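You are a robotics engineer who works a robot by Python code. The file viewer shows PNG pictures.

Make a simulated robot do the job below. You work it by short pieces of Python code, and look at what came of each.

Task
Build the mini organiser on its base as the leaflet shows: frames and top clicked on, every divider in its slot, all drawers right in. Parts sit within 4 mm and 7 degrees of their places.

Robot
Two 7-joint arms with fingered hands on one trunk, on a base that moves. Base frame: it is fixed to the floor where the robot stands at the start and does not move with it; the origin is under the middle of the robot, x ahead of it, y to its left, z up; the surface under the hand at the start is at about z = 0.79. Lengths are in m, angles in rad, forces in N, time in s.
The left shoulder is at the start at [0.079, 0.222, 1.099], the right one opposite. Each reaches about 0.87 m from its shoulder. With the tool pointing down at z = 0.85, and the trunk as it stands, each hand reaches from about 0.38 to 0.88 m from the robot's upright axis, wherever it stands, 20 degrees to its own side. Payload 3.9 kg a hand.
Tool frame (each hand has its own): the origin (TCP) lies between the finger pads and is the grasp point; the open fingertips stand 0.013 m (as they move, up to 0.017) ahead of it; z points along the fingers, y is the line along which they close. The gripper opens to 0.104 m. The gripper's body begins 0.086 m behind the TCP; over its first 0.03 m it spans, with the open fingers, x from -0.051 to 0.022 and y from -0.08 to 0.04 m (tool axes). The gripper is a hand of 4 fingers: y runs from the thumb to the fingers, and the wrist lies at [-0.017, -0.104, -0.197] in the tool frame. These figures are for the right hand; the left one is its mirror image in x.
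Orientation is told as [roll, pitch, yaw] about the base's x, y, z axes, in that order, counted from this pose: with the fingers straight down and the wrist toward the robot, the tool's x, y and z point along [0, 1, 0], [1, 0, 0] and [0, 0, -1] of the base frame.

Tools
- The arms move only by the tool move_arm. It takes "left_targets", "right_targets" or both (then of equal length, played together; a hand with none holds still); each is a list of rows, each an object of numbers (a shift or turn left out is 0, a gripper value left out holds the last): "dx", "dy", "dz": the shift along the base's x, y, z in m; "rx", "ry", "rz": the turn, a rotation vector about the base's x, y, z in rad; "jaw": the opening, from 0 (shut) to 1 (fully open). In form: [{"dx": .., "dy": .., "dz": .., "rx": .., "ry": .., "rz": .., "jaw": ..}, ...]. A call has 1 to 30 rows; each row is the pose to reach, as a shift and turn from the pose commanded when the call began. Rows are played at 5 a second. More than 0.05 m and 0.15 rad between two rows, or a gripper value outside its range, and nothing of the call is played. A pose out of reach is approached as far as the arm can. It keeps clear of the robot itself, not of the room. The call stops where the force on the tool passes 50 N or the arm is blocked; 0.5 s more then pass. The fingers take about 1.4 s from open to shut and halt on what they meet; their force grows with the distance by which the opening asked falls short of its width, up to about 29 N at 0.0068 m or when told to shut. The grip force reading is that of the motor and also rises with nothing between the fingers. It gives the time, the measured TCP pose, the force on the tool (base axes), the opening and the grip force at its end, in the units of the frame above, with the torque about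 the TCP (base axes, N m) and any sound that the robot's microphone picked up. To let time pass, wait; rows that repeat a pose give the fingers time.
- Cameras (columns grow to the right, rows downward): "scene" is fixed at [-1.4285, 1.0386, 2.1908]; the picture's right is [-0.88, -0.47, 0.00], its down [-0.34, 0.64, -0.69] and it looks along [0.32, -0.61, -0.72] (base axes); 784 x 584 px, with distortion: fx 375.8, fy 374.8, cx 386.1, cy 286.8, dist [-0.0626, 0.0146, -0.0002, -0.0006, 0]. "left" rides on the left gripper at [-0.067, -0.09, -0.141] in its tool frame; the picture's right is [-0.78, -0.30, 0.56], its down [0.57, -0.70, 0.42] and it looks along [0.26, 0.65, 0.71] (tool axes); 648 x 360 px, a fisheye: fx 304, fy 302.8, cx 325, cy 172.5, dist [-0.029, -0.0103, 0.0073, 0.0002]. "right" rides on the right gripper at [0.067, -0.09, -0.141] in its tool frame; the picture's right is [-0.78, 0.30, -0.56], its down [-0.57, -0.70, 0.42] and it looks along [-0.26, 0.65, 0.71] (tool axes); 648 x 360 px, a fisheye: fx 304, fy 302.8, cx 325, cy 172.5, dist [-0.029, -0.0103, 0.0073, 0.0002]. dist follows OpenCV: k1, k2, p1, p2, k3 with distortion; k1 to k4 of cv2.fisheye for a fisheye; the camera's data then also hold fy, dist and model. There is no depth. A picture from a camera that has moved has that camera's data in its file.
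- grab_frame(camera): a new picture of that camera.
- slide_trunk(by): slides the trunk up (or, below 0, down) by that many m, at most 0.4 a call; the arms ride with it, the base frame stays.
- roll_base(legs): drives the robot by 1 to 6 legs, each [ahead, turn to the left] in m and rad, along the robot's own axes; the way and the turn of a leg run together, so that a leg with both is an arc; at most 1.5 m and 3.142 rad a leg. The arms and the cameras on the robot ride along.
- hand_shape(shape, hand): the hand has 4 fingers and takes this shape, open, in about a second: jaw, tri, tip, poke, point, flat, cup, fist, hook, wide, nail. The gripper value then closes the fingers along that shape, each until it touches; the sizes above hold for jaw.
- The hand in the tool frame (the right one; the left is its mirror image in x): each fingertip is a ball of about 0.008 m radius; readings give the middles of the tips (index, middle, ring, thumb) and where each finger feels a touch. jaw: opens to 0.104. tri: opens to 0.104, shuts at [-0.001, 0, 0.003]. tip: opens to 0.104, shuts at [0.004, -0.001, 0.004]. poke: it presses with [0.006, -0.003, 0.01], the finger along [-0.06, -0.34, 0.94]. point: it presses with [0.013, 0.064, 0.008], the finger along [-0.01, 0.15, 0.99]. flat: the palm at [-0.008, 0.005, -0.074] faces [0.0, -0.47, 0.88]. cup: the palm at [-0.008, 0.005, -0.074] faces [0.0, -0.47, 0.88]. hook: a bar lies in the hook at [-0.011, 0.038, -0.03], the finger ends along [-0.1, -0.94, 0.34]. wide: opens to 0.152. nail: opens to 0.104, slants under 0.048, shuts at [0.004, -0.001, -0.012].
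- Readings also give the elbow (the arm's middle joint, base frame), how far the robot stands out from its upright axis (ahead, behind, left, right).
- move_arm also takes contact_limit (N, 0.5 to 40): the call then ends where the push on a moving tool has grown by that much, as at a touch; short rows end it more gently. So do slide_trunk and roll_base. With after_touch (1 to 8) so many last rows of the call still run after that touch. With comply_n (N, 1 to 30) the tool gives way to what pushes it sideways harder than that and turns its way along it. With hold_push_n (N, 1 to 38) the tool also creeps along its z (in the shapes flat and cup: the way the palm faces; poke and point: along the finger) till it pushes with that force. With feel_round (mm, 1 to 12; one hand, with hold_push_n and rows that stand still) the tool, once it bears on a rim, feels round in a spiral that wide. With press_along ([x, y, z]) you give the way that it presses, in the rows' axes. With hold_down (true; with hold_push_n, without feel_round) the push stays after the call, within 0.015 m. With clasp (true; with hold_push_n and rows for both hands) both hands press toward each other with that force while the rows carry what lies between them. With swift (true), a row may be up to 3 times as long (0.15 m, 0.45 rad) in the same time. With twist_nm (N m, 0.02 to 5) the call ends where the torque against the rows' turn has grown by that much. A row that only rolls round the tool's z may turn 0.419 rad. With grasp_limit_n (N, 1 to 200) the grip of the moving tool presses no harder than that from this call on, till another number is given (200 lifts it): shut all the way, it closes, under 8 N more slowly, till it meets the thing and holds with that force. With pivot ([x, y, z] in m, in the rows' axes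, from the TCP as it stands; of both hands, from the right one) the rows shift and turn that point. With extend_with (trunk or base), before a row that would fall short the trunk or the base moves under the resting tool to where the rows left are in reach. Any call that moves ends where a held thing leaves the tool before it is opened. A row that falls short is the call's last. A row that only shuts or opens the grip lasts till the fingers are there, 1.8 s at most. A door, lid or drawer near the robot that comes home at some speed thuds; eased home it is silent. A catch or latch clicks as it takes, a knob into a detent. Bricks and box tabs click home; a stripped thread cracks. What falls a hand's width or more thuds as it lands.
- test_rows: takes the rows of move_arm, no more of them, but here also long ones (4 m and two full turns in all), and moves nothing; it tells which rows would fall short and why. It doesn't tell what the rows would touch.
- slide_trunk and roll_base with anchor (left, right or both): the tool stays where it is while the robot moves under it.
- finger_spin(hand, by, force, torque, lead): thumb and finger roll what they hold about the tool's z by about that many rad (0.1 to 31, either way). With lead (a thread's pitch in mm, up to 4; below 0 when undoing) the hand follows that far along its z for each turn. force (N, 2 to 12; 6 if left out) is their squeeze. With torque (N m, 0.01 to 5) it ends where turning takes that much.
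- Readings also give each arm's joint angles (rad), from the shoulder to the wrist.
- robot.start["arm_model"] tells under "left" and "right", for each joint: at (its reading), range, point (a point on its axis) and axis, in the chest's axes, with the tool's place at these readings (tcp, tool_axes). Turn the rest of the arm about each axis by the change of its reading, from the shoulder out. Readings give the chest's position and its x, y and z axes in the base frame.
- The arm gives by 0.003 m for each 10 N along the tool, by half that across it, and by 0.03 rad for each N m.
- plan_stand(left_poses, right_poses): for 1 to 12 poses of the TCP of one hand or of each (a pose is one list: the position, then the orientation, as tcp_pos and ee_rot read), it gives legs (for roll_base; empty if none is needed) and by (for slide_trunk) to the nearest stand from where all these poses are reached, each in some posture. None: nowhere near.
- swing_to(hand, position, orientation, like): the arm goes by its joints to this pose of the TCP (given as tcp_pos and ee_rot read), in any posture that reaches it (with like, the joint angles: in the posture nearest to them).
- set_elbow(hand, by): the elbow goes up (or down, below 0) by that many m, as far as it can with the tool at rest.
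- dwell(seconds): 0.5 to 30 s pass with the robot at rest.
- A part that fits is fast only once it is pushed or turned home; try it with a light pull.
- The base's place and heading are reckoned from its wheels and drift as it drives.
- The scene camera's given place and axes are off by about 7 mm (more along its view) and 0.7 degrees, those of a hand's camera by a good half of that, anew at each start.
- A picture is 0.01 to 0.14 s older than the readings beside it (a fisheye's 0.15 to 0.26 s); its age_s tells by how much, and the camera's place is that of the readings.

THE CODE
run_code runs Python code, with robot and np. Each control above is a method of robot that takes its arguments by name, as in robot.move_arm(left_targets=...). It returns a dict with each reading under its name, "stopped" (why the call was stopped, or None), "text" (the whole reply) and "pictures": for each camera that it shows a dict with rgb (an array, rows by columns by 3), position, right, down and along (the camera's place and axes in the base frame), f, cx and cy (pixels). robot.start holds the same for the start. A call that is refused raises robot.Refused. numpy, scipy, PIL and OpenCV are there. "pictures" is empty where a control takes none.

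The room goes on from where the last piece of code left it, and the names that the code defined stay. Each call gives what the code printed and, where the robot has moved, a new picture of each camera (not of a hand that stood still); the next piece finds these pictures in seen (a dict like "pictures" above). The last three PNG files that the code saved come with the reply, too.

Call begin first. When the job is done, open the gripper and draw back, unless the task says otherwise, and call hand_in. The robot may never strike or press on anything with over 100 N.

Request:
begin()

```text
The code runs in /workdir/runs/start0.
clock: 0.0
left_tcp_pos: [0.4985, 0.3437, 1.0956]
left_ee_rot: [0.0, 0.001, 0.0]
left_ft_force: [0.8, 0.2, -0.6]
left_ft_torque: [-0.01, -0.04, -0.03]
left_finger_gap: 0.1037
left_grip_force: 0.1
left_shape: jaw
left_fingertips: [[-0.0124, 0.0588, 0.0032], [0.0109, 0.06, 0.0044], [0.0347, 0.0593, 0.0], [-0.0002, -0.0595, 0.0008]]
left_joint angles: [0.428, 1.342, 0.227, 2.19, 1.335, -1.717, 0.665]
left_elbow: [0.1655, 0.4977, 1.0612]
right_tcp_pos: [0.5563, -0.0982, 1.1]
right_ee_rot: [0.001, 0.0, -0.001]
right_ft_force: [0.4, -0.1, 0.1]
right_ft_torque: [0.02, -0.01, 0.03]
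right_finger_gap: 0.1035
right_grip_force: 0.1
right_shape: jaw
right_fingertips: [[0.0116, 0.0591, 0.0033], [-0.0107, 0.0598, 0.0045], [-0.034, 0.0587, -0.001], [0.0001, -0.0601, 0.0007]]
right_joint angles: [1.4, 1.038, -0.691, 1.731, -1.939, 1.709, -2.278]
right_elbow: [0.3173, -0.3964, 1.1501]
trunk travel left (down, up): [-0.55, 0.39]
robot x, y, heading: [0.0014, -0.0007, 0.0]
stands out: [0.633, 0.235, 0.575, 0.473]
chest position: [0.0006, -0.0004, 1.096]
chest axes: [[1.0, 0.0, -0.0002], [0.0, 1.0, -0.0001], [0.0002, 0.0001, 1.0]]
at 0 s; pictures: scene, right, left
```

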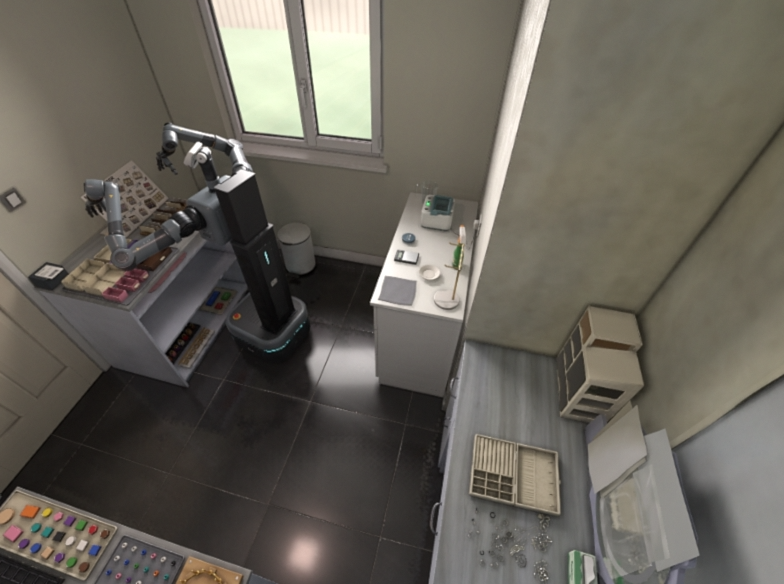

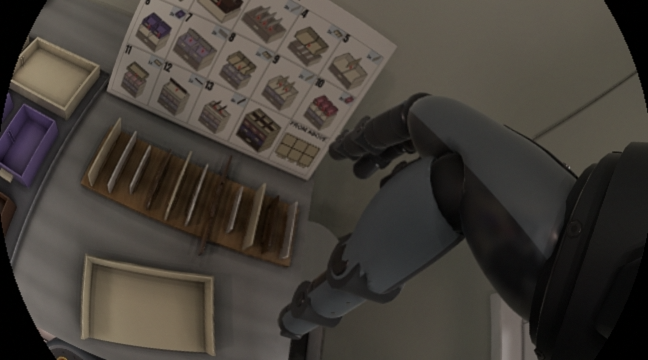

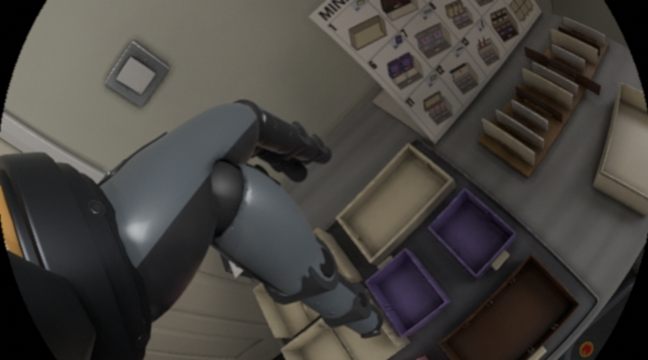

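```python
import cv2, json
from PIL import Image
print(robot.start.keys())
for k,v in robot.start['pictures'].items():
    print(k, {kk:(vv if kk!='rgb' else vv.shape) for kk,vv in v.items()})
print(robot.start['arm_model'])
print([m for m in dir(robot) if not m.startswith('_')])
def save(name, rgb, s=1):
    im=Image.fromarray(np.asarray(rgb).astype(np.uint8))
    if s!=1: im=im.resize((int(im.width*s),int(im.height*s)),Image.BICUBIC)
    im.save(name)
P=robot.start['pictures']
save('a.png',P['scene']['rgb'][110:400,0:330],4)
save('b.png',P['right']['rgb'],2.4)
save('c.png',P['left']['rgb'],2.4)
```

```text
dict_keys(['stopped', 'text', 'clock', 'left_tcp_pos', 'left_ee_rot', 'left_ft_force', 'left_ft_torque', 'left_finger_gap', 'left_grip_force', 'left_shape', 'left_fingertips', 'left_joint angles', 'left_elbow', 'right_tcp_pos', 'right_ee_rot', 'right_ft_force', 'right_ft_torque', 'right_finger_gap', 'right_grip_force', 'right_shape', 'right_fingertips', 'right_joint angles', 'right_elbow', 'trunk travel left (down, up)', 'robot x, y, heading', 'stands out', 'chest position', 'chest axes', 'pictures', 'arm_model'])
scene {'position': array([-1.4285,  1.0386,  2.1908]), 'right': array([-0.8843, -0.4669,  0.    ]), 'down': array([-0.3382,  0.6406, -0.6893]), 'along': array([ 0.3218, -0.6096, -0.7244]), 'f': 375.8, 'cx': 386.1, 'cy': 286.8, 'fy': 374.8, 'dist': array([-0.0626,  0.0146, -0.0002, -0.0006,  0.    ]), 'model': 'radial', 'age_s': 0.022, 'rgb': (584, 784, 3)}
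right {'position': array([ 0.4655, -0.0315,  1.2405]), 'right': array([ 0.2962, -0.7746,  0.5588]), 'down': array([-0.7002, -0.574 , -0.4246]), 'along': array([ 0.6496, -0.2655, -0.7124]), 'f': 304.0, 'cx': 325.0, 'cy': 172.5, 'fy': 302.8, 'dist': array([-0.029 , -0.0103,  0.0073,  0.0002]), 'model': 'fisheye', 'age_s': 0.225, 'rgb': (360, 648, 3)}
left {'position': array([0.4094, 0.276 , 1.2356]), 'right': array([-0.295 , -0.7767, -0.5566]), 'down': array([-0.7019,  0.5713, -0.4252]), 'along': array([ 0.6483,  0.2653, -0.7137]), 'f': 304.0, 'cx': 325.0, 'cy': 172.5, 'fy': 302.8, 'dist': array([-0.029 , -0.0103,  0.0073,  0.0002]), 'model': 'fisheye', 'age_s': 0.239, 'rgb': (360, 648, 3)}
{'left': {'at': [0.4283, 1.34163, 0.22602, 2.19109, 1.33518, -1.71758, 0.6648], 'range': [[-1.15192, 2.96706], [-0.40143, 2.56563], [-2.56563, 2.56563], [0.03491, 2.51327], [-2.86234, 2.86234], [-2.00713, 2.00713], [-3.00197, 3.00197]], 'point': [[0.0698, 0.1535, 0.0001], [0.0783, 0.2224, 0.0019], [0.0965, 0.3057, -0.014], [0.163, 0.4982, -0.0337], [0.2403, 0.4539, 0.0359], [0.3943, 0.361, 0.1945], [0.4274, 0.361, 0.1506]], 'axis': [[0.0001, -0.9553, -0.2956], [0.9096, -0.1228, 0.397], [-0.2097, -0.9604, 0.1835], [0.5535, -0.2713, -0.7874], [-0.5339, 0.61, -0.5855], [-0.4924, -0.7872, -0.3712], [-0.6019, -0.0001, 0.7986]], 'slides': [False, False, False, False, False, False, False], 'tcp': [0.4988, 0.3442, -0.002], 'tool_axes': [[-0.0003, 1.0, -0.0001], [1.0, 0.0003, 0.0001], [0.0001, -0.0001, -1.0]]}, 'right': {'at': [1.39958, 1.03917, -0.69167, 1.73137, -1.93976, 1.70815, -2.27748], 'range': [[-1.15192, 2.96706], [-0.40143, 2.56563], [-2.56563, 2.56563], [0.03491, 2.51327], [-2.86234, 2.86234], [-2.00713, 2.00713], [-3.00197, 3.00197]], 'point': [[0.0698, -0.1536, 0.0001], [0.09, -0.2181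, 0.0163], [0.1532, -0.2772, 0.0232], [0.3171, -0.3955, 0.0545], [0.3882, -0.3303, 0.1135], [0.4507, -0.1157, 0.2004], [0.4838, -0.1157, 0.1565]], 'axis': [[-0.0001, -0.9554, 0.2954], [-0.1702, -0.2911, -0.9414], [0.7282, -0.6808, 0.0789], [-0.4027, -0.3319, 0.853], [0.4311, 0.7533, 0.4967], [-0.6078, 0.6493, -0.4572], [0.6015, 0.0007, -0.7988]], 'slides': [False, False, False, False, False, False, False], 'tcp': [0.5551, -0.0988, 0.0039], 'tool_axes': [[-0.0005, 1.0, 0.0004], [1.0, 0.0005, -0.0003], [-0.0003, 0.0004, -1.0]]}}
['Refused', 'start']
at 0 s; pictures: a.png, b.png, c.png
```

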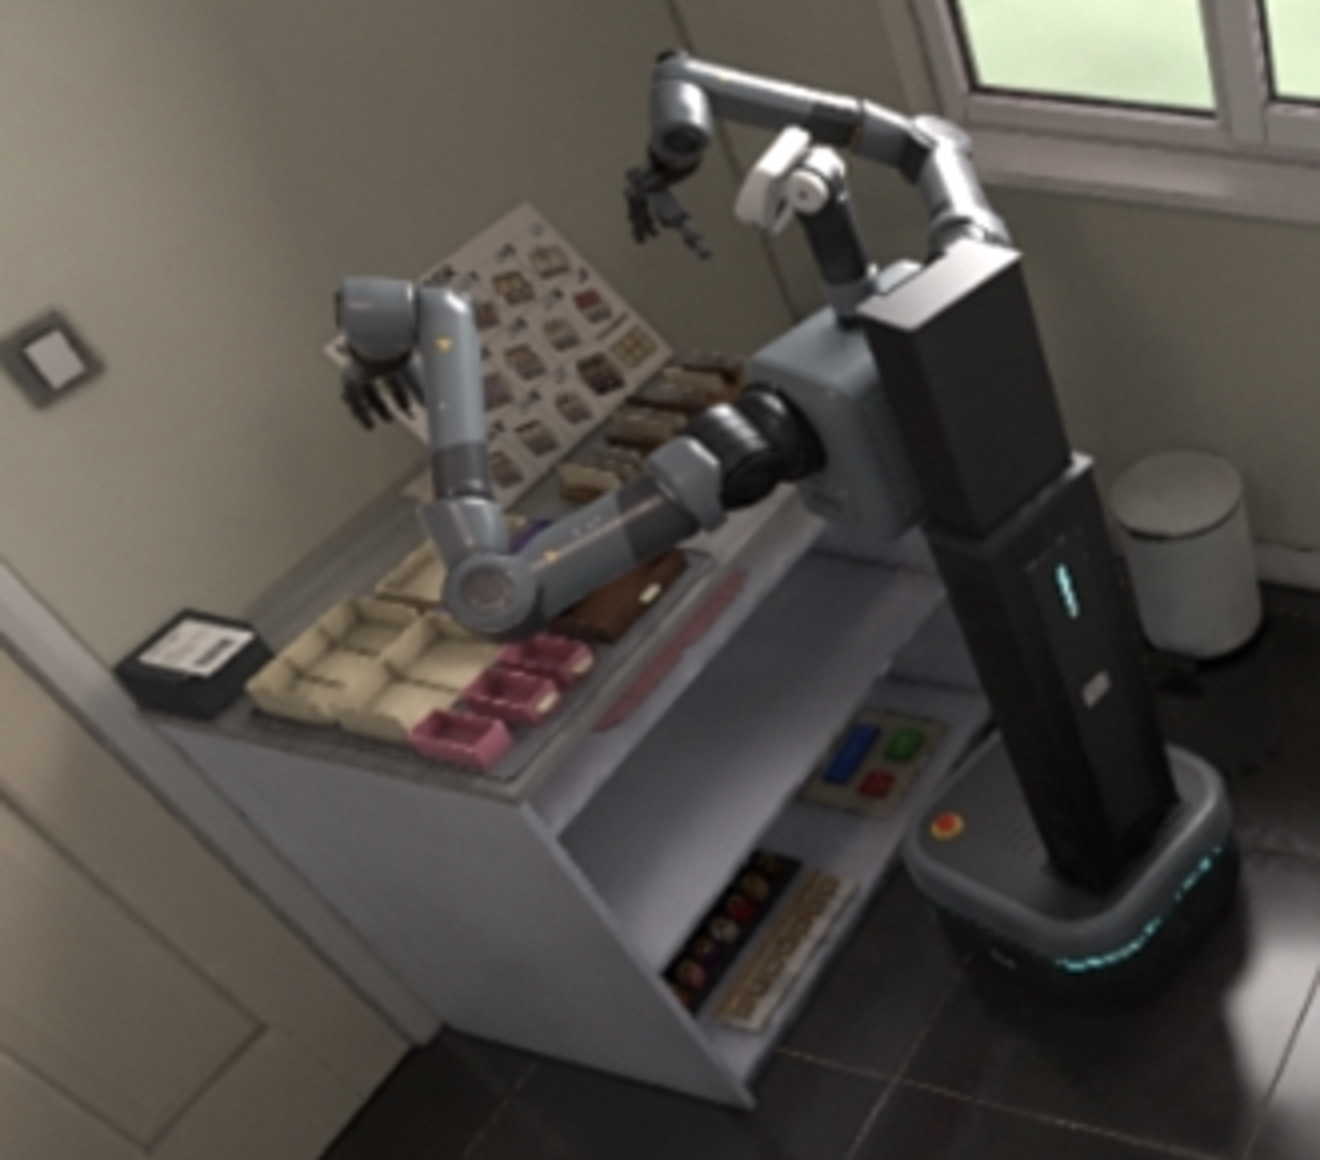

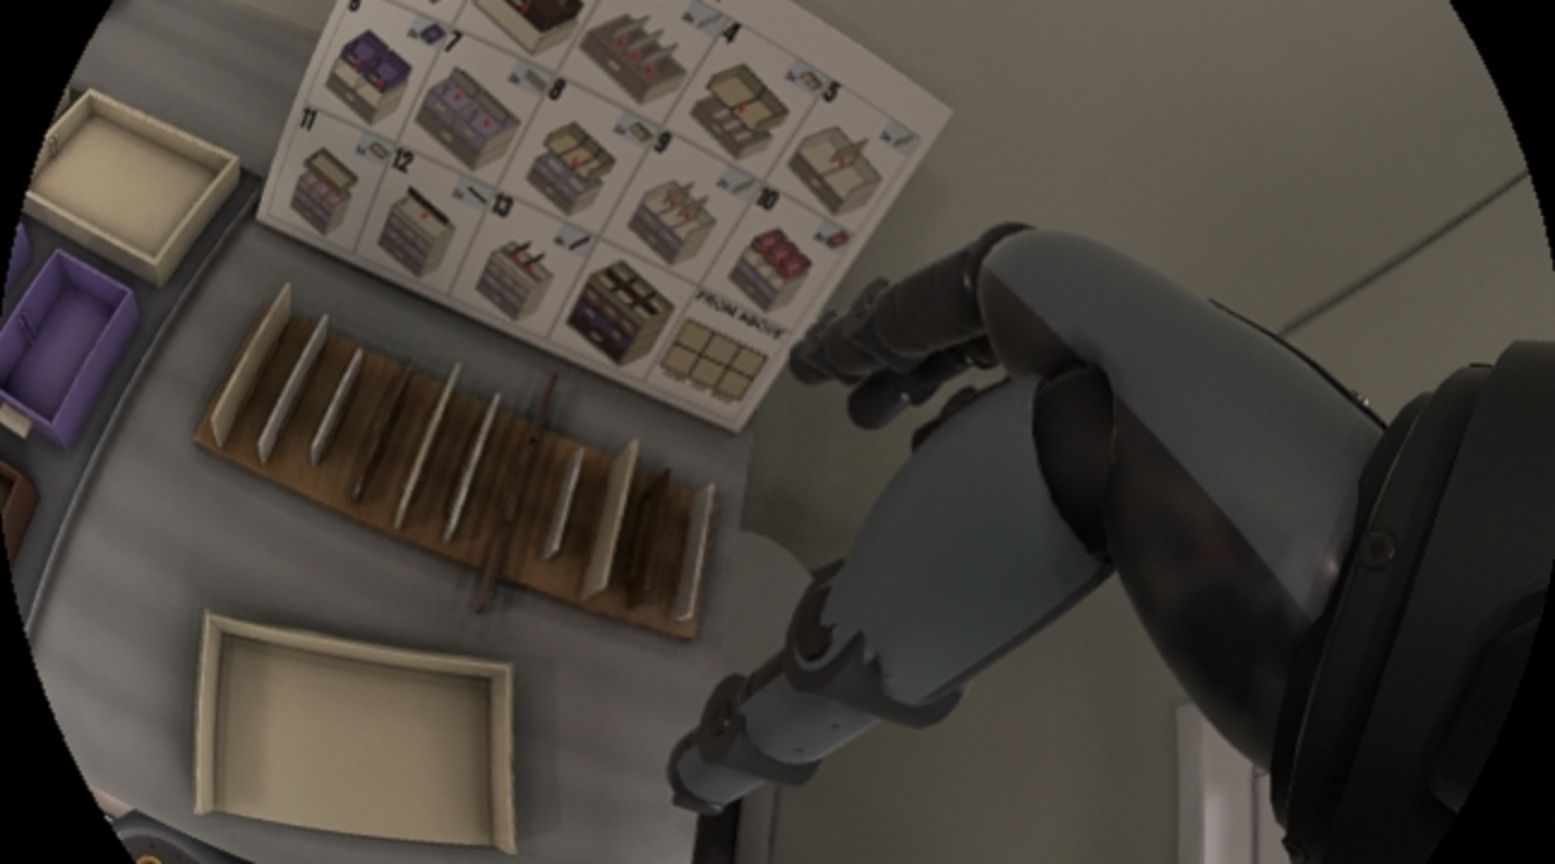

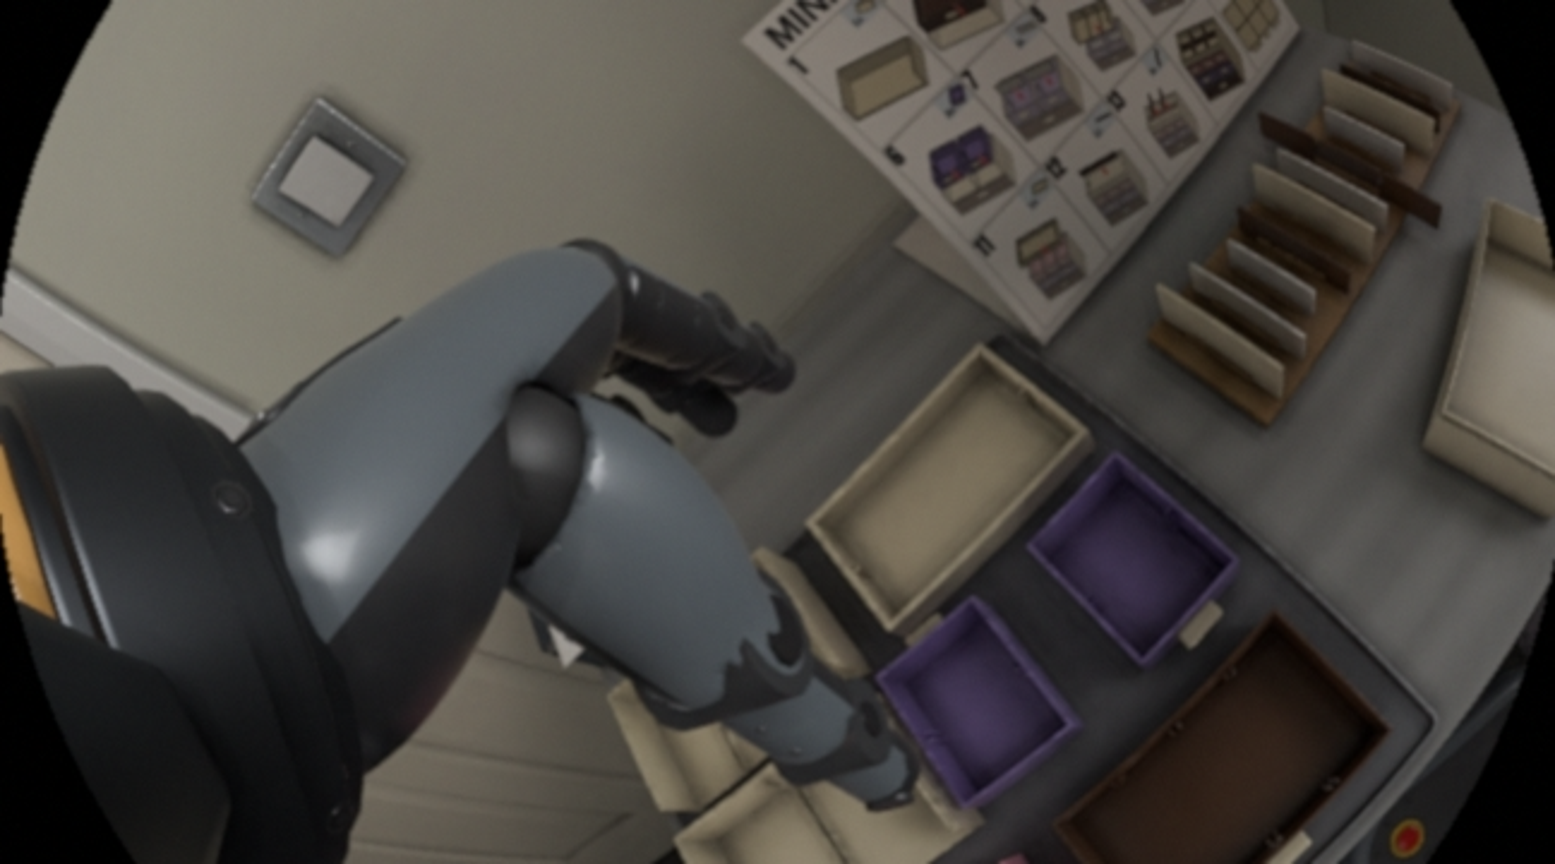

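```python
lib = r'''
import numpy as np, cv2, json, pickle, os
from PIL import Image, ImageDraw
from scipy.spatial.transform import Rotation as Rot, Slerp
from scipy.optimize import least_squares
np.set_printoptions(precision=4, suppress=True, linewidth=160)
R0=np.array([[0,1,0],[1,0,0],[0,0,-1.]]).T
def rpy2R(rpy): return Rot.from_euler('xyz',rpy).as_matrix()@R0
def R2rpy(R): return Rot.from_matrix(R@R0.T).as_euler('xyz')
def RV(v): return Rot.from_rotvec(np.array(v,float)).as_matrix()
def Rx(d): return RV([np.radians(d),0,0])
def Ry(d): return RV([0,np.radians(d),0])
def Rz(d): return RV([0,0,np.radians(d)])
def unit(v):
    v=np.array(v,float); return v/np.linalg.norm(v)
def ortho(M):
    u,s,vt=np.linalg.svd(M); return u@vt
def camR(p): return ortho(np.stack([p['right'],p['down'],p['along']],1))
def proj(p,X):
    X=np.asarray(X,float); sh=X.shape[:-1]
    c=(X.reshape(-1,3)-p['position'])@camR(p)
    return projc(p,c).reshape(sh+(2,))
def projc(p,c):
    k=p['dist']
    if p['model']=='fisheye':
        r=np.hypot(c[:,0],c[:,1])+1e-12; th=np.arctan2(r,c[:,2]); th=np.minimum(th,1.7)
        td=th*(1+k[0]*th**2+k[1]*th**4+k[2]*th**6+k[3]*th**8)
        x=td*c[:,0]/r; y=td*c[:,1]/r
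    elif p['model']=='pin':
        z=np.maximum(c[:,2],1e-6); x=c[:,0]/z; y=c[:,1]/z
    else:
        z=np.maximum(c[:,2],1e-6); a=c[:,0]/z; b=c[:,1]/z; r2=a*a+b*b
        g=1+k[0]*r2+k[1]*r2**2+k[4]*r2**3
        x=a*g+2*k[2]*a*b+k[3]*(r2+2*a*a); y=b*g+k[2]*(r2+2*b*b)+2*k[3]*a*b
    return np.stack([p['f']*x+p['cx'],p['fy']*y+p['cy']],1)
def rayc(p,uv):
    uv=np.asarray(uv,float).reshape(-1,2); k=p['dist']
    x=(uv[:,0]-p['cx'])/p['f']; y=(uv[:,1]-p['cy'])/p['fy']
    if p['model']=='fisheye':
        td=np.hypot(x,y)+1e-12; th=td.copy()
        for _ in range(15): th=td/(1+k[0]*th**2+k[1]*th**4+k[2]*th**6+k[3]*th**8)
        d=np.stack([np.sin(th)*x/td,np.sin(th)*y/td,np.cos(th)],1)
    elif p['model']=='pin':
        d=np.stack([x,y,np.ones_like(x)],1)
    else:
        a=x.copy(); b=y.copy()
        for _ in range(20):
            r2=a*a+b*b; g=1+k[0]*r2+k[1]*r2**2+k[4]*r2**3
            a=(x-2*k[2]*a*b-k[3]*(r2+2*a*a))/g; b=(y-k[2]*(r2+2*b*b)-2*k[3]*a*b)/g
        d=np.stack([a,b,np.ones_like(a)],1)
    return d/np.linalg.norm(d,axis=1,keepdims=True)
def ray(p,uv):
    uv=np.asarray(uv,float); return (rayc(p,uv)@camR(p).T).reshape(uv.shape[:-1]+(3,))
def onz(p,uv,z):
    d=ray(p,uv); t=(z-p['position'][2])/d[...,2]; return p['position']+d*t[...,None]
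def onplane(p,uv,p0,n):
    d=ray(p,uv); n=np.array(n,float); t=((np.array(p0)-p['position'])@n)/(d@n); return p['position']+d*np.asarray(t)[...,None]
def tri(obs):
    A=np.zeros((3,3)); b=np.zeros(3)
    for p,uv in obs:
        d=ray(p,uv); M=np.eye(3)-np.outer(d,d); A+=M; b+=M@p['position']
    X=np.linalg.solve(A,b)
    return X,[round(float(np.linalg.norm(proj(p,X)-uv)),2) for p,uv in obs]
def save(name,rgb,s=1):
    im=Image.fromarray(np.clip(np.asarray(rgb),0,255).astype(np.uint8))
    if s!=1: im=im.resize((int(im.width*s),int(im.height*s)),Image.BICUBIC)
    im.save(name)
def sample(p,uv):
    return cv2.remap(np.asarray(p['rgb']),uv[...,0].astype(np.float32),uv[...,1].astype(np.float32),cv2.INTER_CUBIC)
def planeview(p,o,ex,ey,w,h,res):
    u,v=np.meshgrid(np.arange(int(w/res))*res,np.arange(int(h/res))*res)
    X=np.array(o)+u[...,None]*np.array(ex)+v[...,None]*np.array(ey)
    return sample(p,proj(p,X))
def virt(p,target,f=900,size=(1200,900),up=(0,0,1)):
    a=unit(np.array(target)-p['position']); r=unit(np.cross(a,up)); d=np.cross(a,r)
    q=dict(position=p['position'],right=r,down=d,along=a,f=f,fy=f,cx=size[0]/2,cy=size[1]/2,dist=None,model='pin')
    u,v=np.meshgrid(np.arange(size[0]),np.arange(size[1]))
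    dd=ray(q,np.stack([u,v],-1))
    q['rgb']=sample(p,proj(p,p['position']+dd)); return q
def bright(rgb,g=0.7,k=1.0):
    return np.clip(255*(np.clip(np.asarray(rgb).astype(float)*k,0,255)/255)**g,0,255).astype(np.uint8)
'''
open('lib1.py','w').write(lib); exec(lib)
P=robot.start['pictures']; r=P['right']; l=P['left']
print('leaf BL',tri([(r,np.array([258,217])/2.4),(l,np.array([1045,345])/2.4)]))
print('leaf BR',tri([(r,np.array([738,432])/2.4),(l,np.array([1300,28])/2.4)]))
s=P['scene']
sc=lambda u,v: np.array([u/4,v/4+110])
print('leaf TL',tri([(s,sc(325,348)),(l,np.array([742,40])/2.4)]))
print('leaf TR',tri([(s,sc(527,203)),(r,np.array([953,110])/2.4)]))
print('rack near left',tri([(r,np.array([195,437])/2.4),(l,np.array([1270,420])/2.4)]))
print('base far left top',tri([(r,np.array([207,612])/2.4),(l,np.array([1425,443])/2.4)]))
for u in [(513,802),(140,712),(830,500)]: print(onz(s,sc(*u),0.79))
def top(p,z=0.79,x0=0.15,x1=0.95,y0=-0.55,y1=0.85,res=0.001):
    return planeview(p,[x1,y1,z],[0,-1,0],[-1,0,0],y1-y0,x1-x0,res)
save('a.png',bright(top(r))); save('b.png',bright(top(l))); save('c.png',bright(top(s)))
```

```text
leaf BL (array([0.713 , 0.2323, 0.8005]), [2.69, 2.7])
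leaf BR (array([ 0.8126, -0.1665,  0.8055]), [3.02, 2.63])
leaf TL (array([0.9509, 0.2643, 1.0308]), [3.2, 8.57])
leaf TR (array([ 1.059 , -0.1498,  1.039 ]), [1.66, 4.72])
rack near left (array([0.5608, 0.1442, 0.8059]), [2.41, 2.32])
base far left top (array([0.4811, 0.0716, 0.8094]), [3.09, 2.83])
[0.2523 0.6037 0.79  ]
[0.8562 0.7482 0.79  ]
[ 0.3463 -0.0198  0.79  ]
at 0 s; pictures: a.png, b.png, c.png
```

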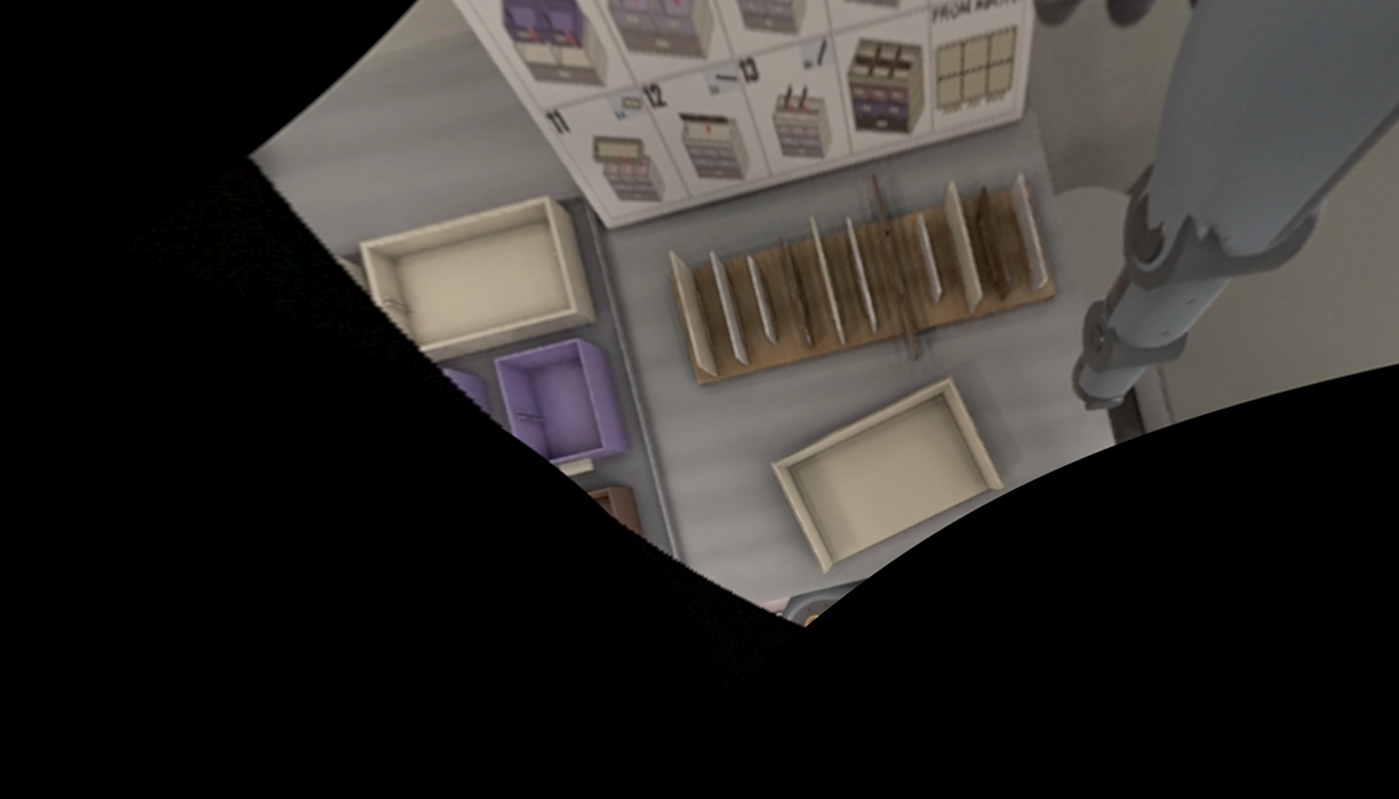

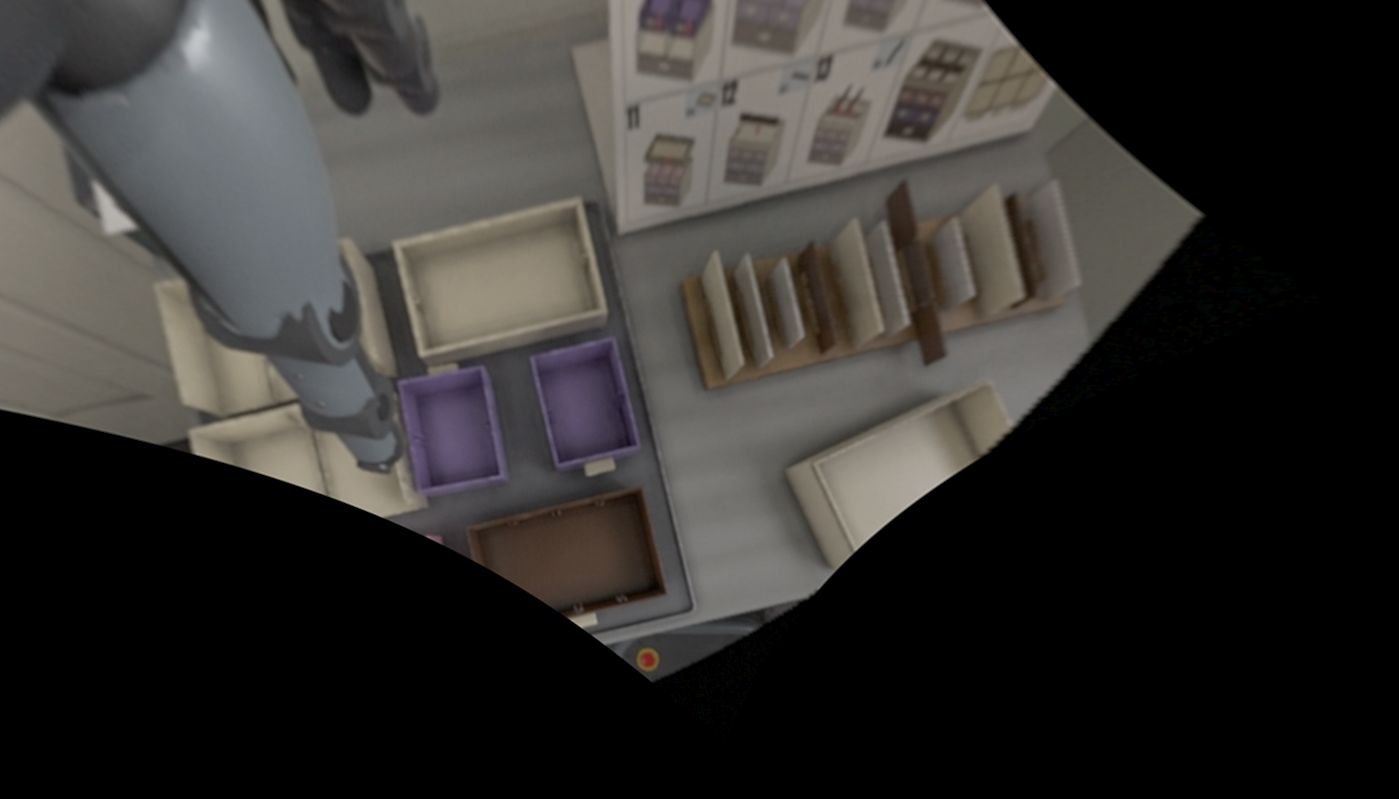

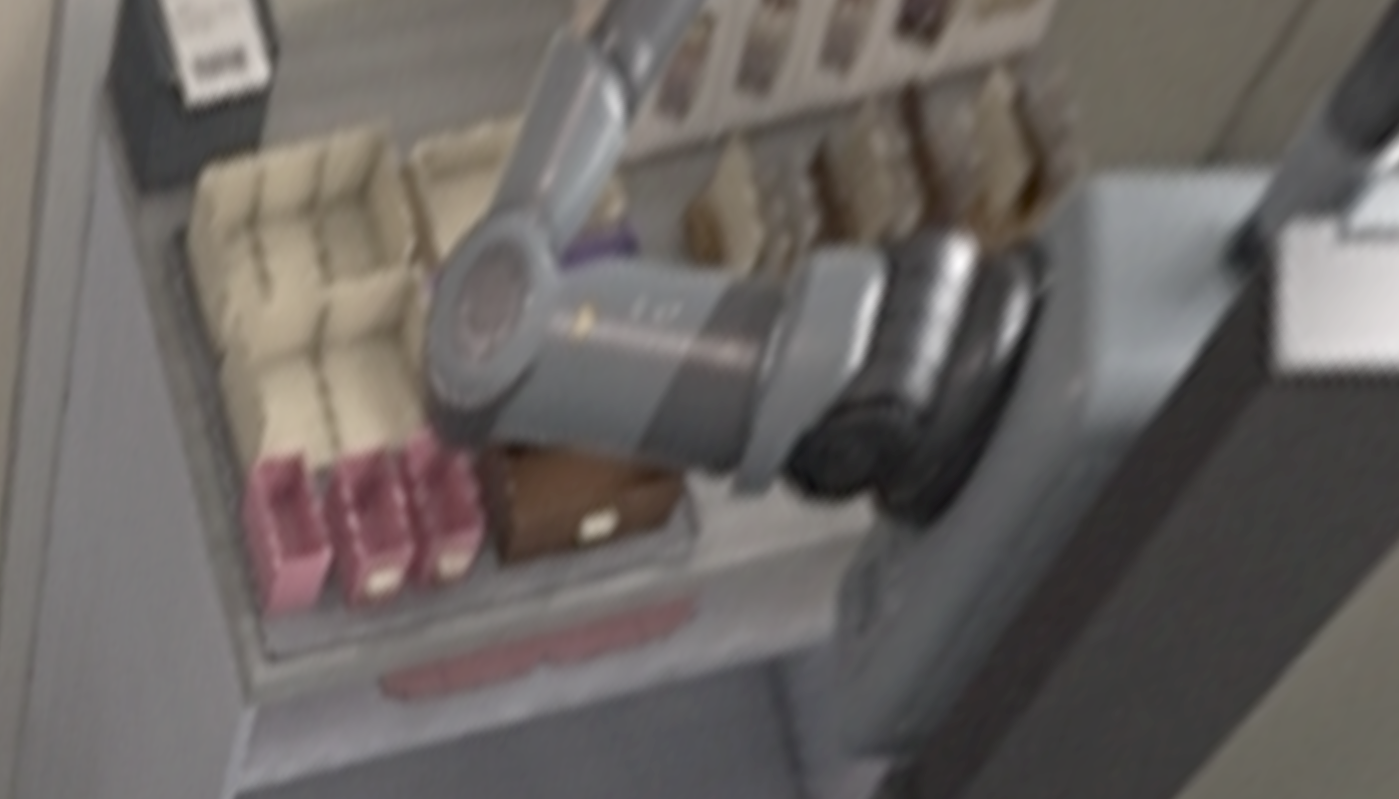

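```python
lib = r'''
S={}
LOG=[]
PICS=globals().get('PICS',{})
def upd(r):
    global S
    for k,v in r.items():
        if k not in('pictures',): S[k]=v
    return r
def pose(h): return np.array(S[h+'_tcp_pos'],float), rpy2R(S[h+'_ee_rot'])
def brief(r,h=None):
    out=['t=%.1f'%r.get('clock',-1)]
    if r.get('stopped'): out.append('STOPPED: %s'%r['stopped'])
    for hh in ([h] if h else ['left','right']):
        if hh+'_tcp_pos' in r:
            out.append('%s p=%s rpy=%s F=%s T=%s gap=%.4f gf=%.1f'%(hh[0],np.array(r[hh+'_tcp_pos']),np.round(np.degrees(r[hh+'_ee_rot']),1),r[hh+'_ft_force'],r[hh+'_ft_torque'],r[hh+'_finger_gap'],r[hh+'_grip_force']))
    known=('clock','stopped','text','pictures','trunk travel left (down, up)','robot x, y, heading','stands out','chest position','chest axes')
    std=('tcp_pos','ee_rot','ft_force','ft_torque','finger_gap','grip_force','shape','fingertips','joint angles','elbow')
    for k,v in r.items():
        if k in known: continue
        if any(k==a+'_'+b for a in('left','right') for b in std): continue
        out.append('%s=%s'%(k,v))
    print(' | '.join(out))
def mkrows(h,wps,step=0.035,astep=0.12,jaw=None,hold=0,p0=None,Rs=None):
    if p0 is None: p0,Rs=pose(h)
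    rows=[]; pp,Rp=p0,Rs
    for (p,R) in wps:
        p=np.array(p,float) if p is not None else pp
        R=R if R is not None else Rp
        rv=Rot.from_matrix(R@Rp.T).as_rotvec()
        n=max(1,int(np.ceil(max(np.linalg.norm(p-pp)/step,np.linalg.norm(rv)/astep)-1e-9)))
        for i in range(1,n+1):
            q=pp+(p-pp)*i/n; Q=RV(rv*i/n)@Rp
            rows.append((q,Q))
        pp,Rp=p,R
    rows+= [rows[-1]]*hold
    return rows
def torows(seq,p0,Rs,jaw=None):
    out=[]
    for q,Q in seq:
        d=q-p0; w=Rot.from_matrix(Q@Rs.T).as_rotvec()
        row=dict(dx=float(d[0]),dy=float(d[1]),dz=float(d[2]),rx=float(w[0]),ry=float(w[1]),rz=float(w[2]))
        if jaw is not None: row['jaw']=float(jaw)
        out.append(row)
    return out
def path(h,wps,step=0.035,astep=0.12,jaw=None,hold=0,quiet=False,**kw):
    p0,Rs=pose(h)
    seq=mkrows(h,wps,step,astep,hold=hold)
    r=None
    while seq:
        ch,seq=seq[:30],seq[30:]
        r=upd(robot.move_arm(**{h+'_targets':torows(ch,p0,Rs,jaw)},**kw))
        p0,Rs=ch[-1]
        if r['stopped']: break
    if not quiet or r['stopped']: brief(r,h)
    return r
def goto(h,p=None,R=None,**kw): return path(h,[(p,R)],**kw)
def rel(h,d=(0,0,0),w=(0,0,0),**kw):
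    p,R=pose(h); return path(h,[(p+np.array(d,float),RV(w)@R)],**kw)
def test(h,wps,show=True):
    p0,Rs=pose(h)
    seq=[(np.array(p,float),R) for p,R in wps]
    r=robot.test_rows(**{h+'_targets':torows(seq,p0,Rs)})
    if show: print(r['text'])
    return r
def grab(c,name=None):
    r=robot.grab_frame(camera=c)
    p=dict(r['pictures'][c]); p['cam']=c
    if c!='scene': p['tcp'],p['R']=pose(c)
    if name:
        PICS[name]=p
        os.makedirs('pics',exist_ok=True); pickle.dump(p,open('pics/%s.pk'%name,'wb'))
    return p
CP={'right':np.array([0.067,-0.09,-0.141]),'left':np.array([-0.067,-0.09,-0.141])}
CR={}
for _h in('left','right'):
    _p=robot.start['pictures'][_h]; CR[_h]=rpy2R(robot.start[_h+'_ee_rot']).T@camR(_p)
def lookpos(h,target,R,d,uv=None):
    if uv is None: uv=(200,150) if h=='right' else (450,150)
    rt=CR[h]@rayc(robot.start['pictures'][h],uv)[0]
    return np.array(target,float)-R@(CP[h]+d*rt)
'''
open('lib2.py','w').write(lib); exec(lib); upd(robot.start)
BL=np.array([0.713,0.2323,0.80]);BR=np.array([0.8126,-0.1665,0.80]);TL=np.array([0.9509,0.2643,1.0308]);TR=np.array([1.059,-0.1498,1.039])
ex=unit(BR-BL); ey=unit((TL+TR-BL-BR)/2); print(ex,ey,np.cross(ex,ey))
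C=(BL+BR+TL+TR)/4
R=Rz(14)@Ry(-15)@R0
p=lookpos('right',C,R,0.36,uv=(190,170)); print(p,(p-C)@np.cross(ex,ey))
r=test('right',[(p,R)])
```

```text
[ 0.2423 -0.9702  0.    ] [0.7159 0.072  0.6945] [-0.6738 -0.1683  0.712 ]
[ 0.7926 -0.0837  1.0676] 0.1900821440693832
every row is in reach
right fingertips at the last pose, as now bent (base frame): [[0.845, -0.059, 1.081], [0.851, -0.081, 1.08], [0.855, -0.104, 1.084], [0.736, -0.098, 1.052]]
at 0 s; pictures: scene
```

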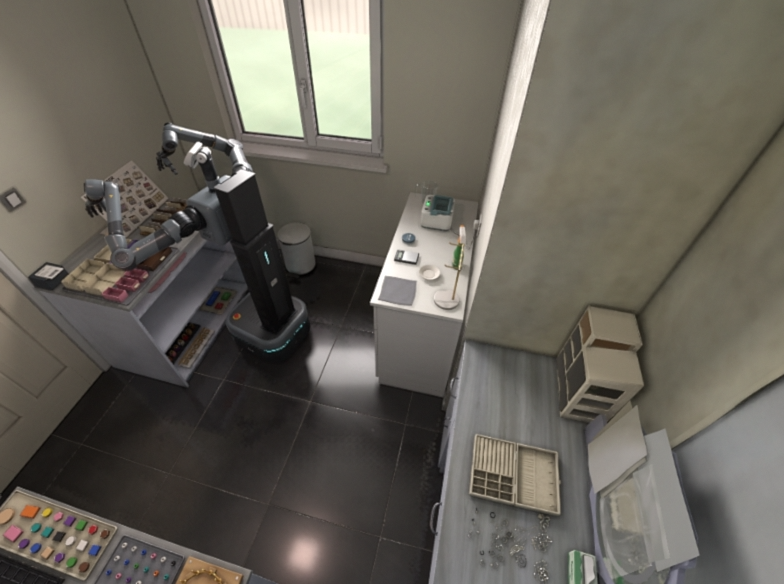

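```python
PICS['s_r']=dict(robot.start['pictures']['right'],cam='right',tcp=pose('right')[0],R=pose('right')[1])
PICS['s_l']=dict(robot.start['pictures']['left'],cam='left',tcp=pose('left')[0],R=pose('left')[1])
r=goto('right',p,R,hold=2)
print(r['text'])
q=grab('right','leaf0')
ey2=unit(ey-ex*(ey@ex))
save('a.png',bright(planeview(q,BL+ey2*0.37-ex*0.02,ex,-ey2,0.46,0.39,0.0003)))
```

```text
t=2.1 | r p=[ 0.7912 -0.0854  1.0661] rpy=[  0.1 -14.6  14.2] F=[0.6, -0.5, 0.1] T=[0.01, -0.02, 0.0] gap=0.1037 gf=0.0 | left_mean force=[0.48, -0.11, -0.26] | right_mean force=[0.58, 0.38, 0.03] | right joints allow a turn about the tool's z of=[1.222, 0.0]
clock: 2.1
left_tcp_pos: [0.4982, 0.3435, 1.0958]
left_ee_rot: [0.0, 0.001, 0.0]
left_ft_force: [-0.1, 0.2, -0.2]
left_mean force: [0.48, -0.11, -0.26]
left_ft_torque: [0.01, 0.02, -0.03]
left_finger_gap: 0.1037
left_grip_force: 0.2
left_shape: jaw
left_fingertips: [[-0.0124, 0.0588, 0.0032], [0.0109, 0.06, 0.0044], [0.0347, 0.0593, 0.0], [-0.0002, -0.0595, 0.0008]]
left_joint angles: [0.428, 1.342, 0.225, 2.19, 1.335, -1.717, 0.665]
left_elbow: [0.1655, 0.4977, 1.0612]
right_tcp_pos: [0.7912, -0.0854, 1.0661]
right_ee_rot: [0.001, -0.255, 0.247]
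right_ft_force: [0.6, -0.5, 0.1]
right_mean force: [0.58, 0.38, 0.03]
right_ft_torque: [0.01, -0.02, 0.0]
right_finger_gap: 0.1037
right_grip_force: 0.0
right_shape: jaw
right_fingertips: [[0.0116, 0.0591, 0.0033], [-0.0107, 0.0598, 0.0045], [-0.035, 0.0601, -0.0006], [0.0001, -0.0601, 0.0007]]
right_joint angles: [1.449, 0.677, -0.775, 0.887, -2.053, 1.047, -2.937]
right_elbow: [0.3697, -0.3042, 1.13]
right joints allow a turn about the tool's z of: [1.222, 0.0]
trunk travel left (down, up): [-0.55, 0.39]
robot x, y, heading: [0.0014, -0.0007, 0.0]
stands out: [0.866, 0.235, 0.575, 0.381]
chest position: [0.0002, -0.0006, 1.096]
chest axes: [[1.0, 0.0, 0.0002], [0.0, 1.0, 0.0002], [-0.0002, -0.0002, 1.0]]
at 2 s; pictures: scene, right, a.png
```

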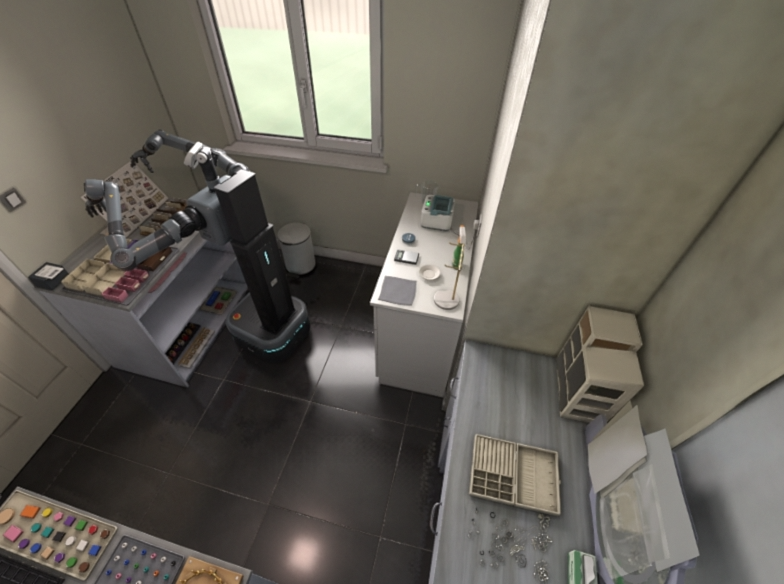

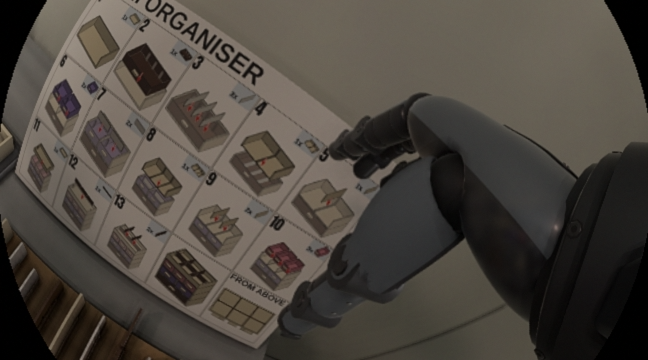

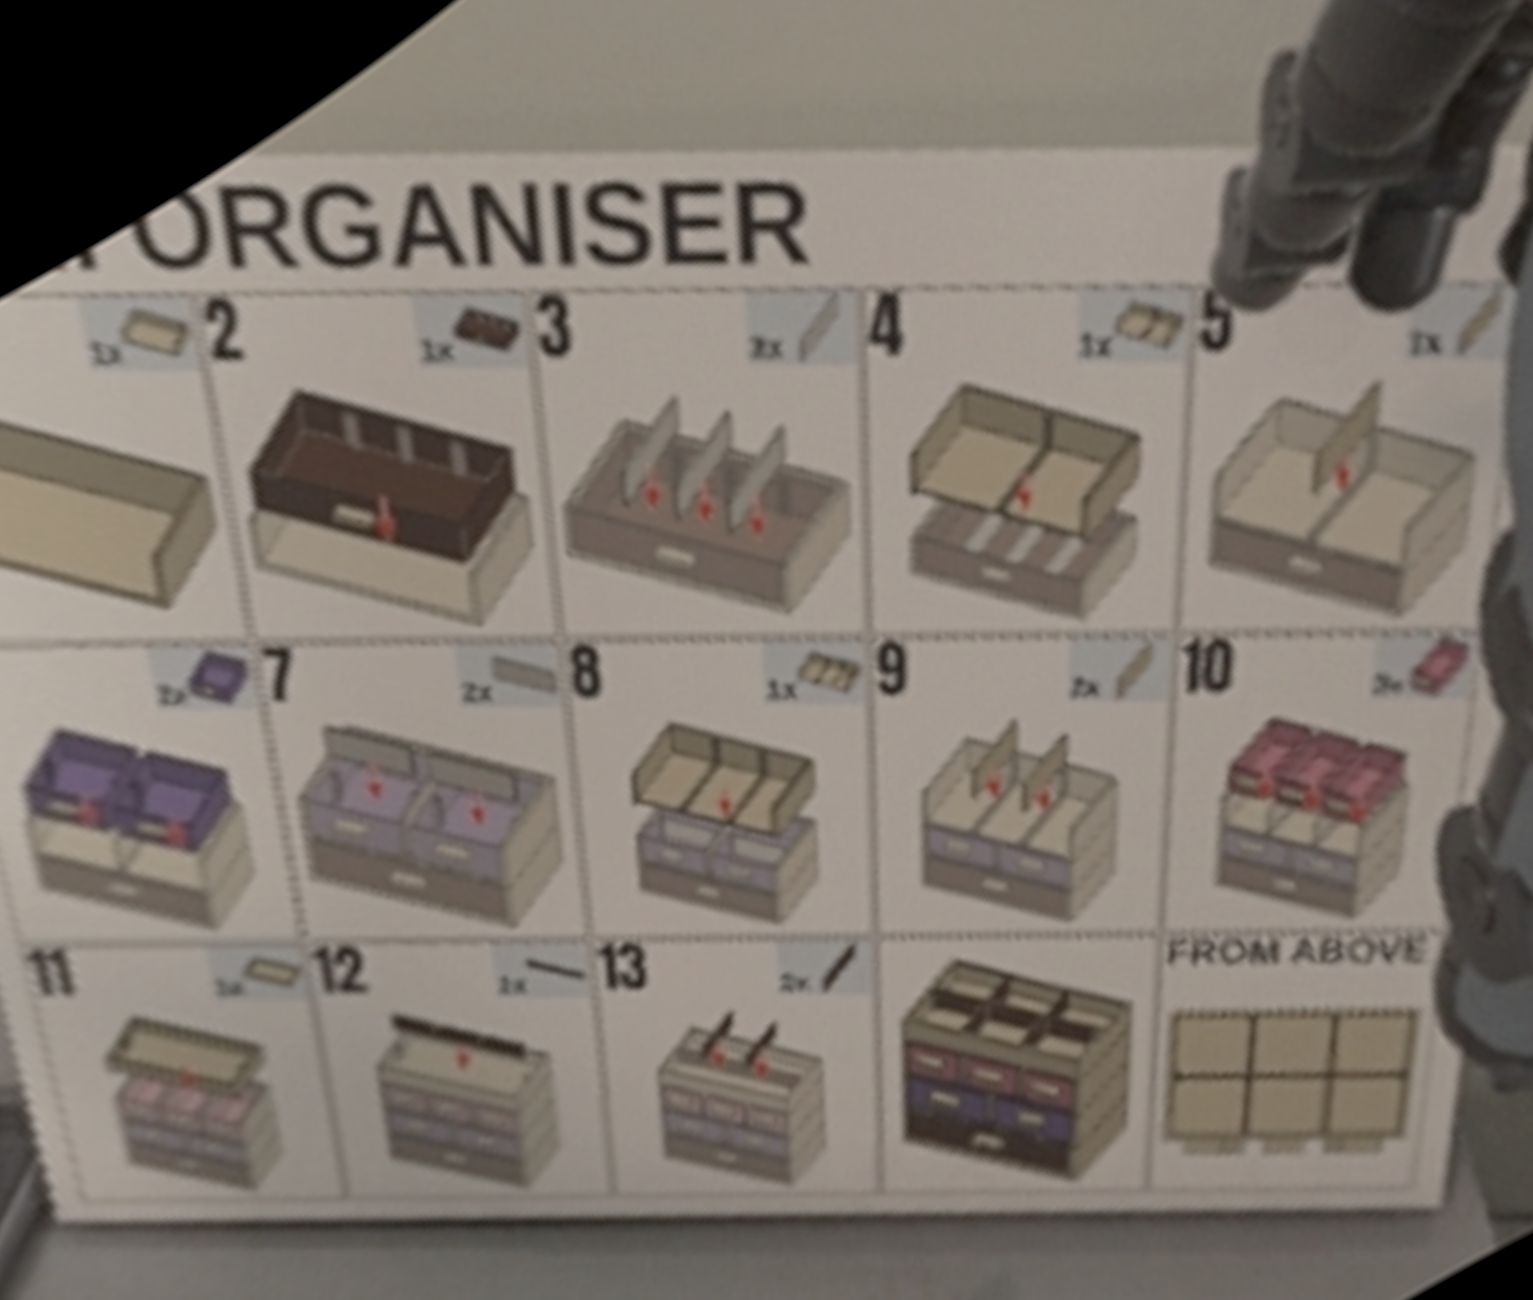

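```python
def rect2pix(q,u,v,o=BL+ey2*0.37-ex*0.02): return proj(q,o+ex*u*0.0003-ey2*v*0.0003)
pts={'2':((228,332),None),'4':((885,328),(730/2.4,33/2.4)),'5':((1215,328),(830/2.4,93/2.4)),'7':((278,675),(453/2.4,42/2.4)),'10':((1207,668),(768/2.4,198/2.4)),'11':((50,972),(308/2.4,120/2.4)),'13':((625,968),(503/2.4,207/2.4)),'BR':((1443,1203),(738/2.4,432/2.4)),'BL':((55,1220),(258/2.4,217/2.4))}
XX=[]
for k,(a,b) in pts.items():
    if b is None: continue
    X,e=tri([(q,rect2pix(q,*a)),(PICS['s_r'],np.array(b))]); print(k,X,e); XX.append(X)
XX=np.array(XX); c=XX.mean(0); n=np.linalg.svd(XX-c)[2][2]; n*=np.sign(n[2]); print(c,n,(XX-c)@n)
```

```text
4 [0.8971 0.0225 1.0295] [0.14, 0.08]
5 [ 0.9067 -0.0532  1.0349] [0.18, 0.11]
7 [0.8178 0.1645 0.9538] [0.33, 0.21]
10 [ 0.8711 -0.067   0.9615] [0.37, 0.23]
11 [0.758  0.2288 0.877 ] [0.94, 0.66]
13 [0.7975 0.0734 0.8789] [0.62, 0.41]
BR [ 0.8196 -0.1668  0.8059] [0.02, 0.02]
BL [0.7134 0.2298 0.81  ] [0.73, 0.54]
[0.8227 0.054  0.919 ] [-0.857  -0.2138  0.4689] [-0.0052  0.0053 -0.0031  0.0043 -0.0017 -0.0014 -0.0032  0.0049]
at 2 s; pictures: none, as the robot has not moved
```

```python
LC,LN=c,n
lex=unit(np.cross([0,0,1],-LN))*-1
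if lex[1]>0: lex=-lex
ley=np.cross(LN,lex); print(lex,ley)
L0=np.array([0.7134,0.2298,0.808]); L0=L0-LN*((L0-LC)@LN)
box=np.array([[x,y,z] for x in(-0.051,0.025) for y in(-0.069,0.075) for z in(-0.129,0.012)])
R=Rz(14)@Ry(-32)@R0
for nm,(a,b) in dict(botR=(0.31,0.06),botL=(0.13,0.07),topL=(0.13,0.19),topR=(0.31,0.17)).items():
    T=L0+lex*a+ley*b
    p=lookpos('right',T,R,0.26,uv=(215,190)); W=p+box@R.T
    print(nm,p,'clear',((W-LC)@LN).min(),'zmin',W[:,2].min())
    test('right',[(pose('right')[0]+LN*0.1,R),(p,R)])
```

```text
[ 0.2421 -0.9703 -0.    ] [0.455  0.1135 0.8832]
botR [ 0.7643 -0.1445  0.9193] clear 0.044695584516980656 zmin 0.8725798979235184
every row is in reach
right fingertips at the last pose, as now bent (base frame): [[0.812, -0.119, 0.951], [0.819, -0.141, 0.95], [0.822, -0.165, 0.954], [0.716, -0.155, 0.889]]
botL [0.7253 0.0312 0.9282] clear 0.044695584516980746 zmin 0.8814123415394132
every row is in reach
right fingertips at the last pose, as now bent (base frame): [[0.773, 0.056, 0.96], [0.78, 0.034, 0.959], [0.783, 0.011, 0.963], [0.677, 0.02, 0.898]]
topL [0.7799 0.0449 1.0341] clear 0.04469558451698072 zmin 0.987401664930151
every row is in reach
right fingertips at the last pose, as now bent (base frame): [[0.827, 0.07, 1.066], [0.834, 0.048, 1.065], [0.838, 0.024, 1.069], [0.732, 0.034, 1.004]]
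topR [ 0.8143 -0.1321  1.0165] clear 0.044695584516980594 zmin 0.9697367776983613
every row is in reach
right fingertips at the last pose, as now bent (base frame): [[0.862, -0.107, 1.048], [0.869, -0.129, 1.048], [0.872, -0.153, 1.051], [0.766, -0.143, 0.986]]
at 2 s; pictures: scene
```

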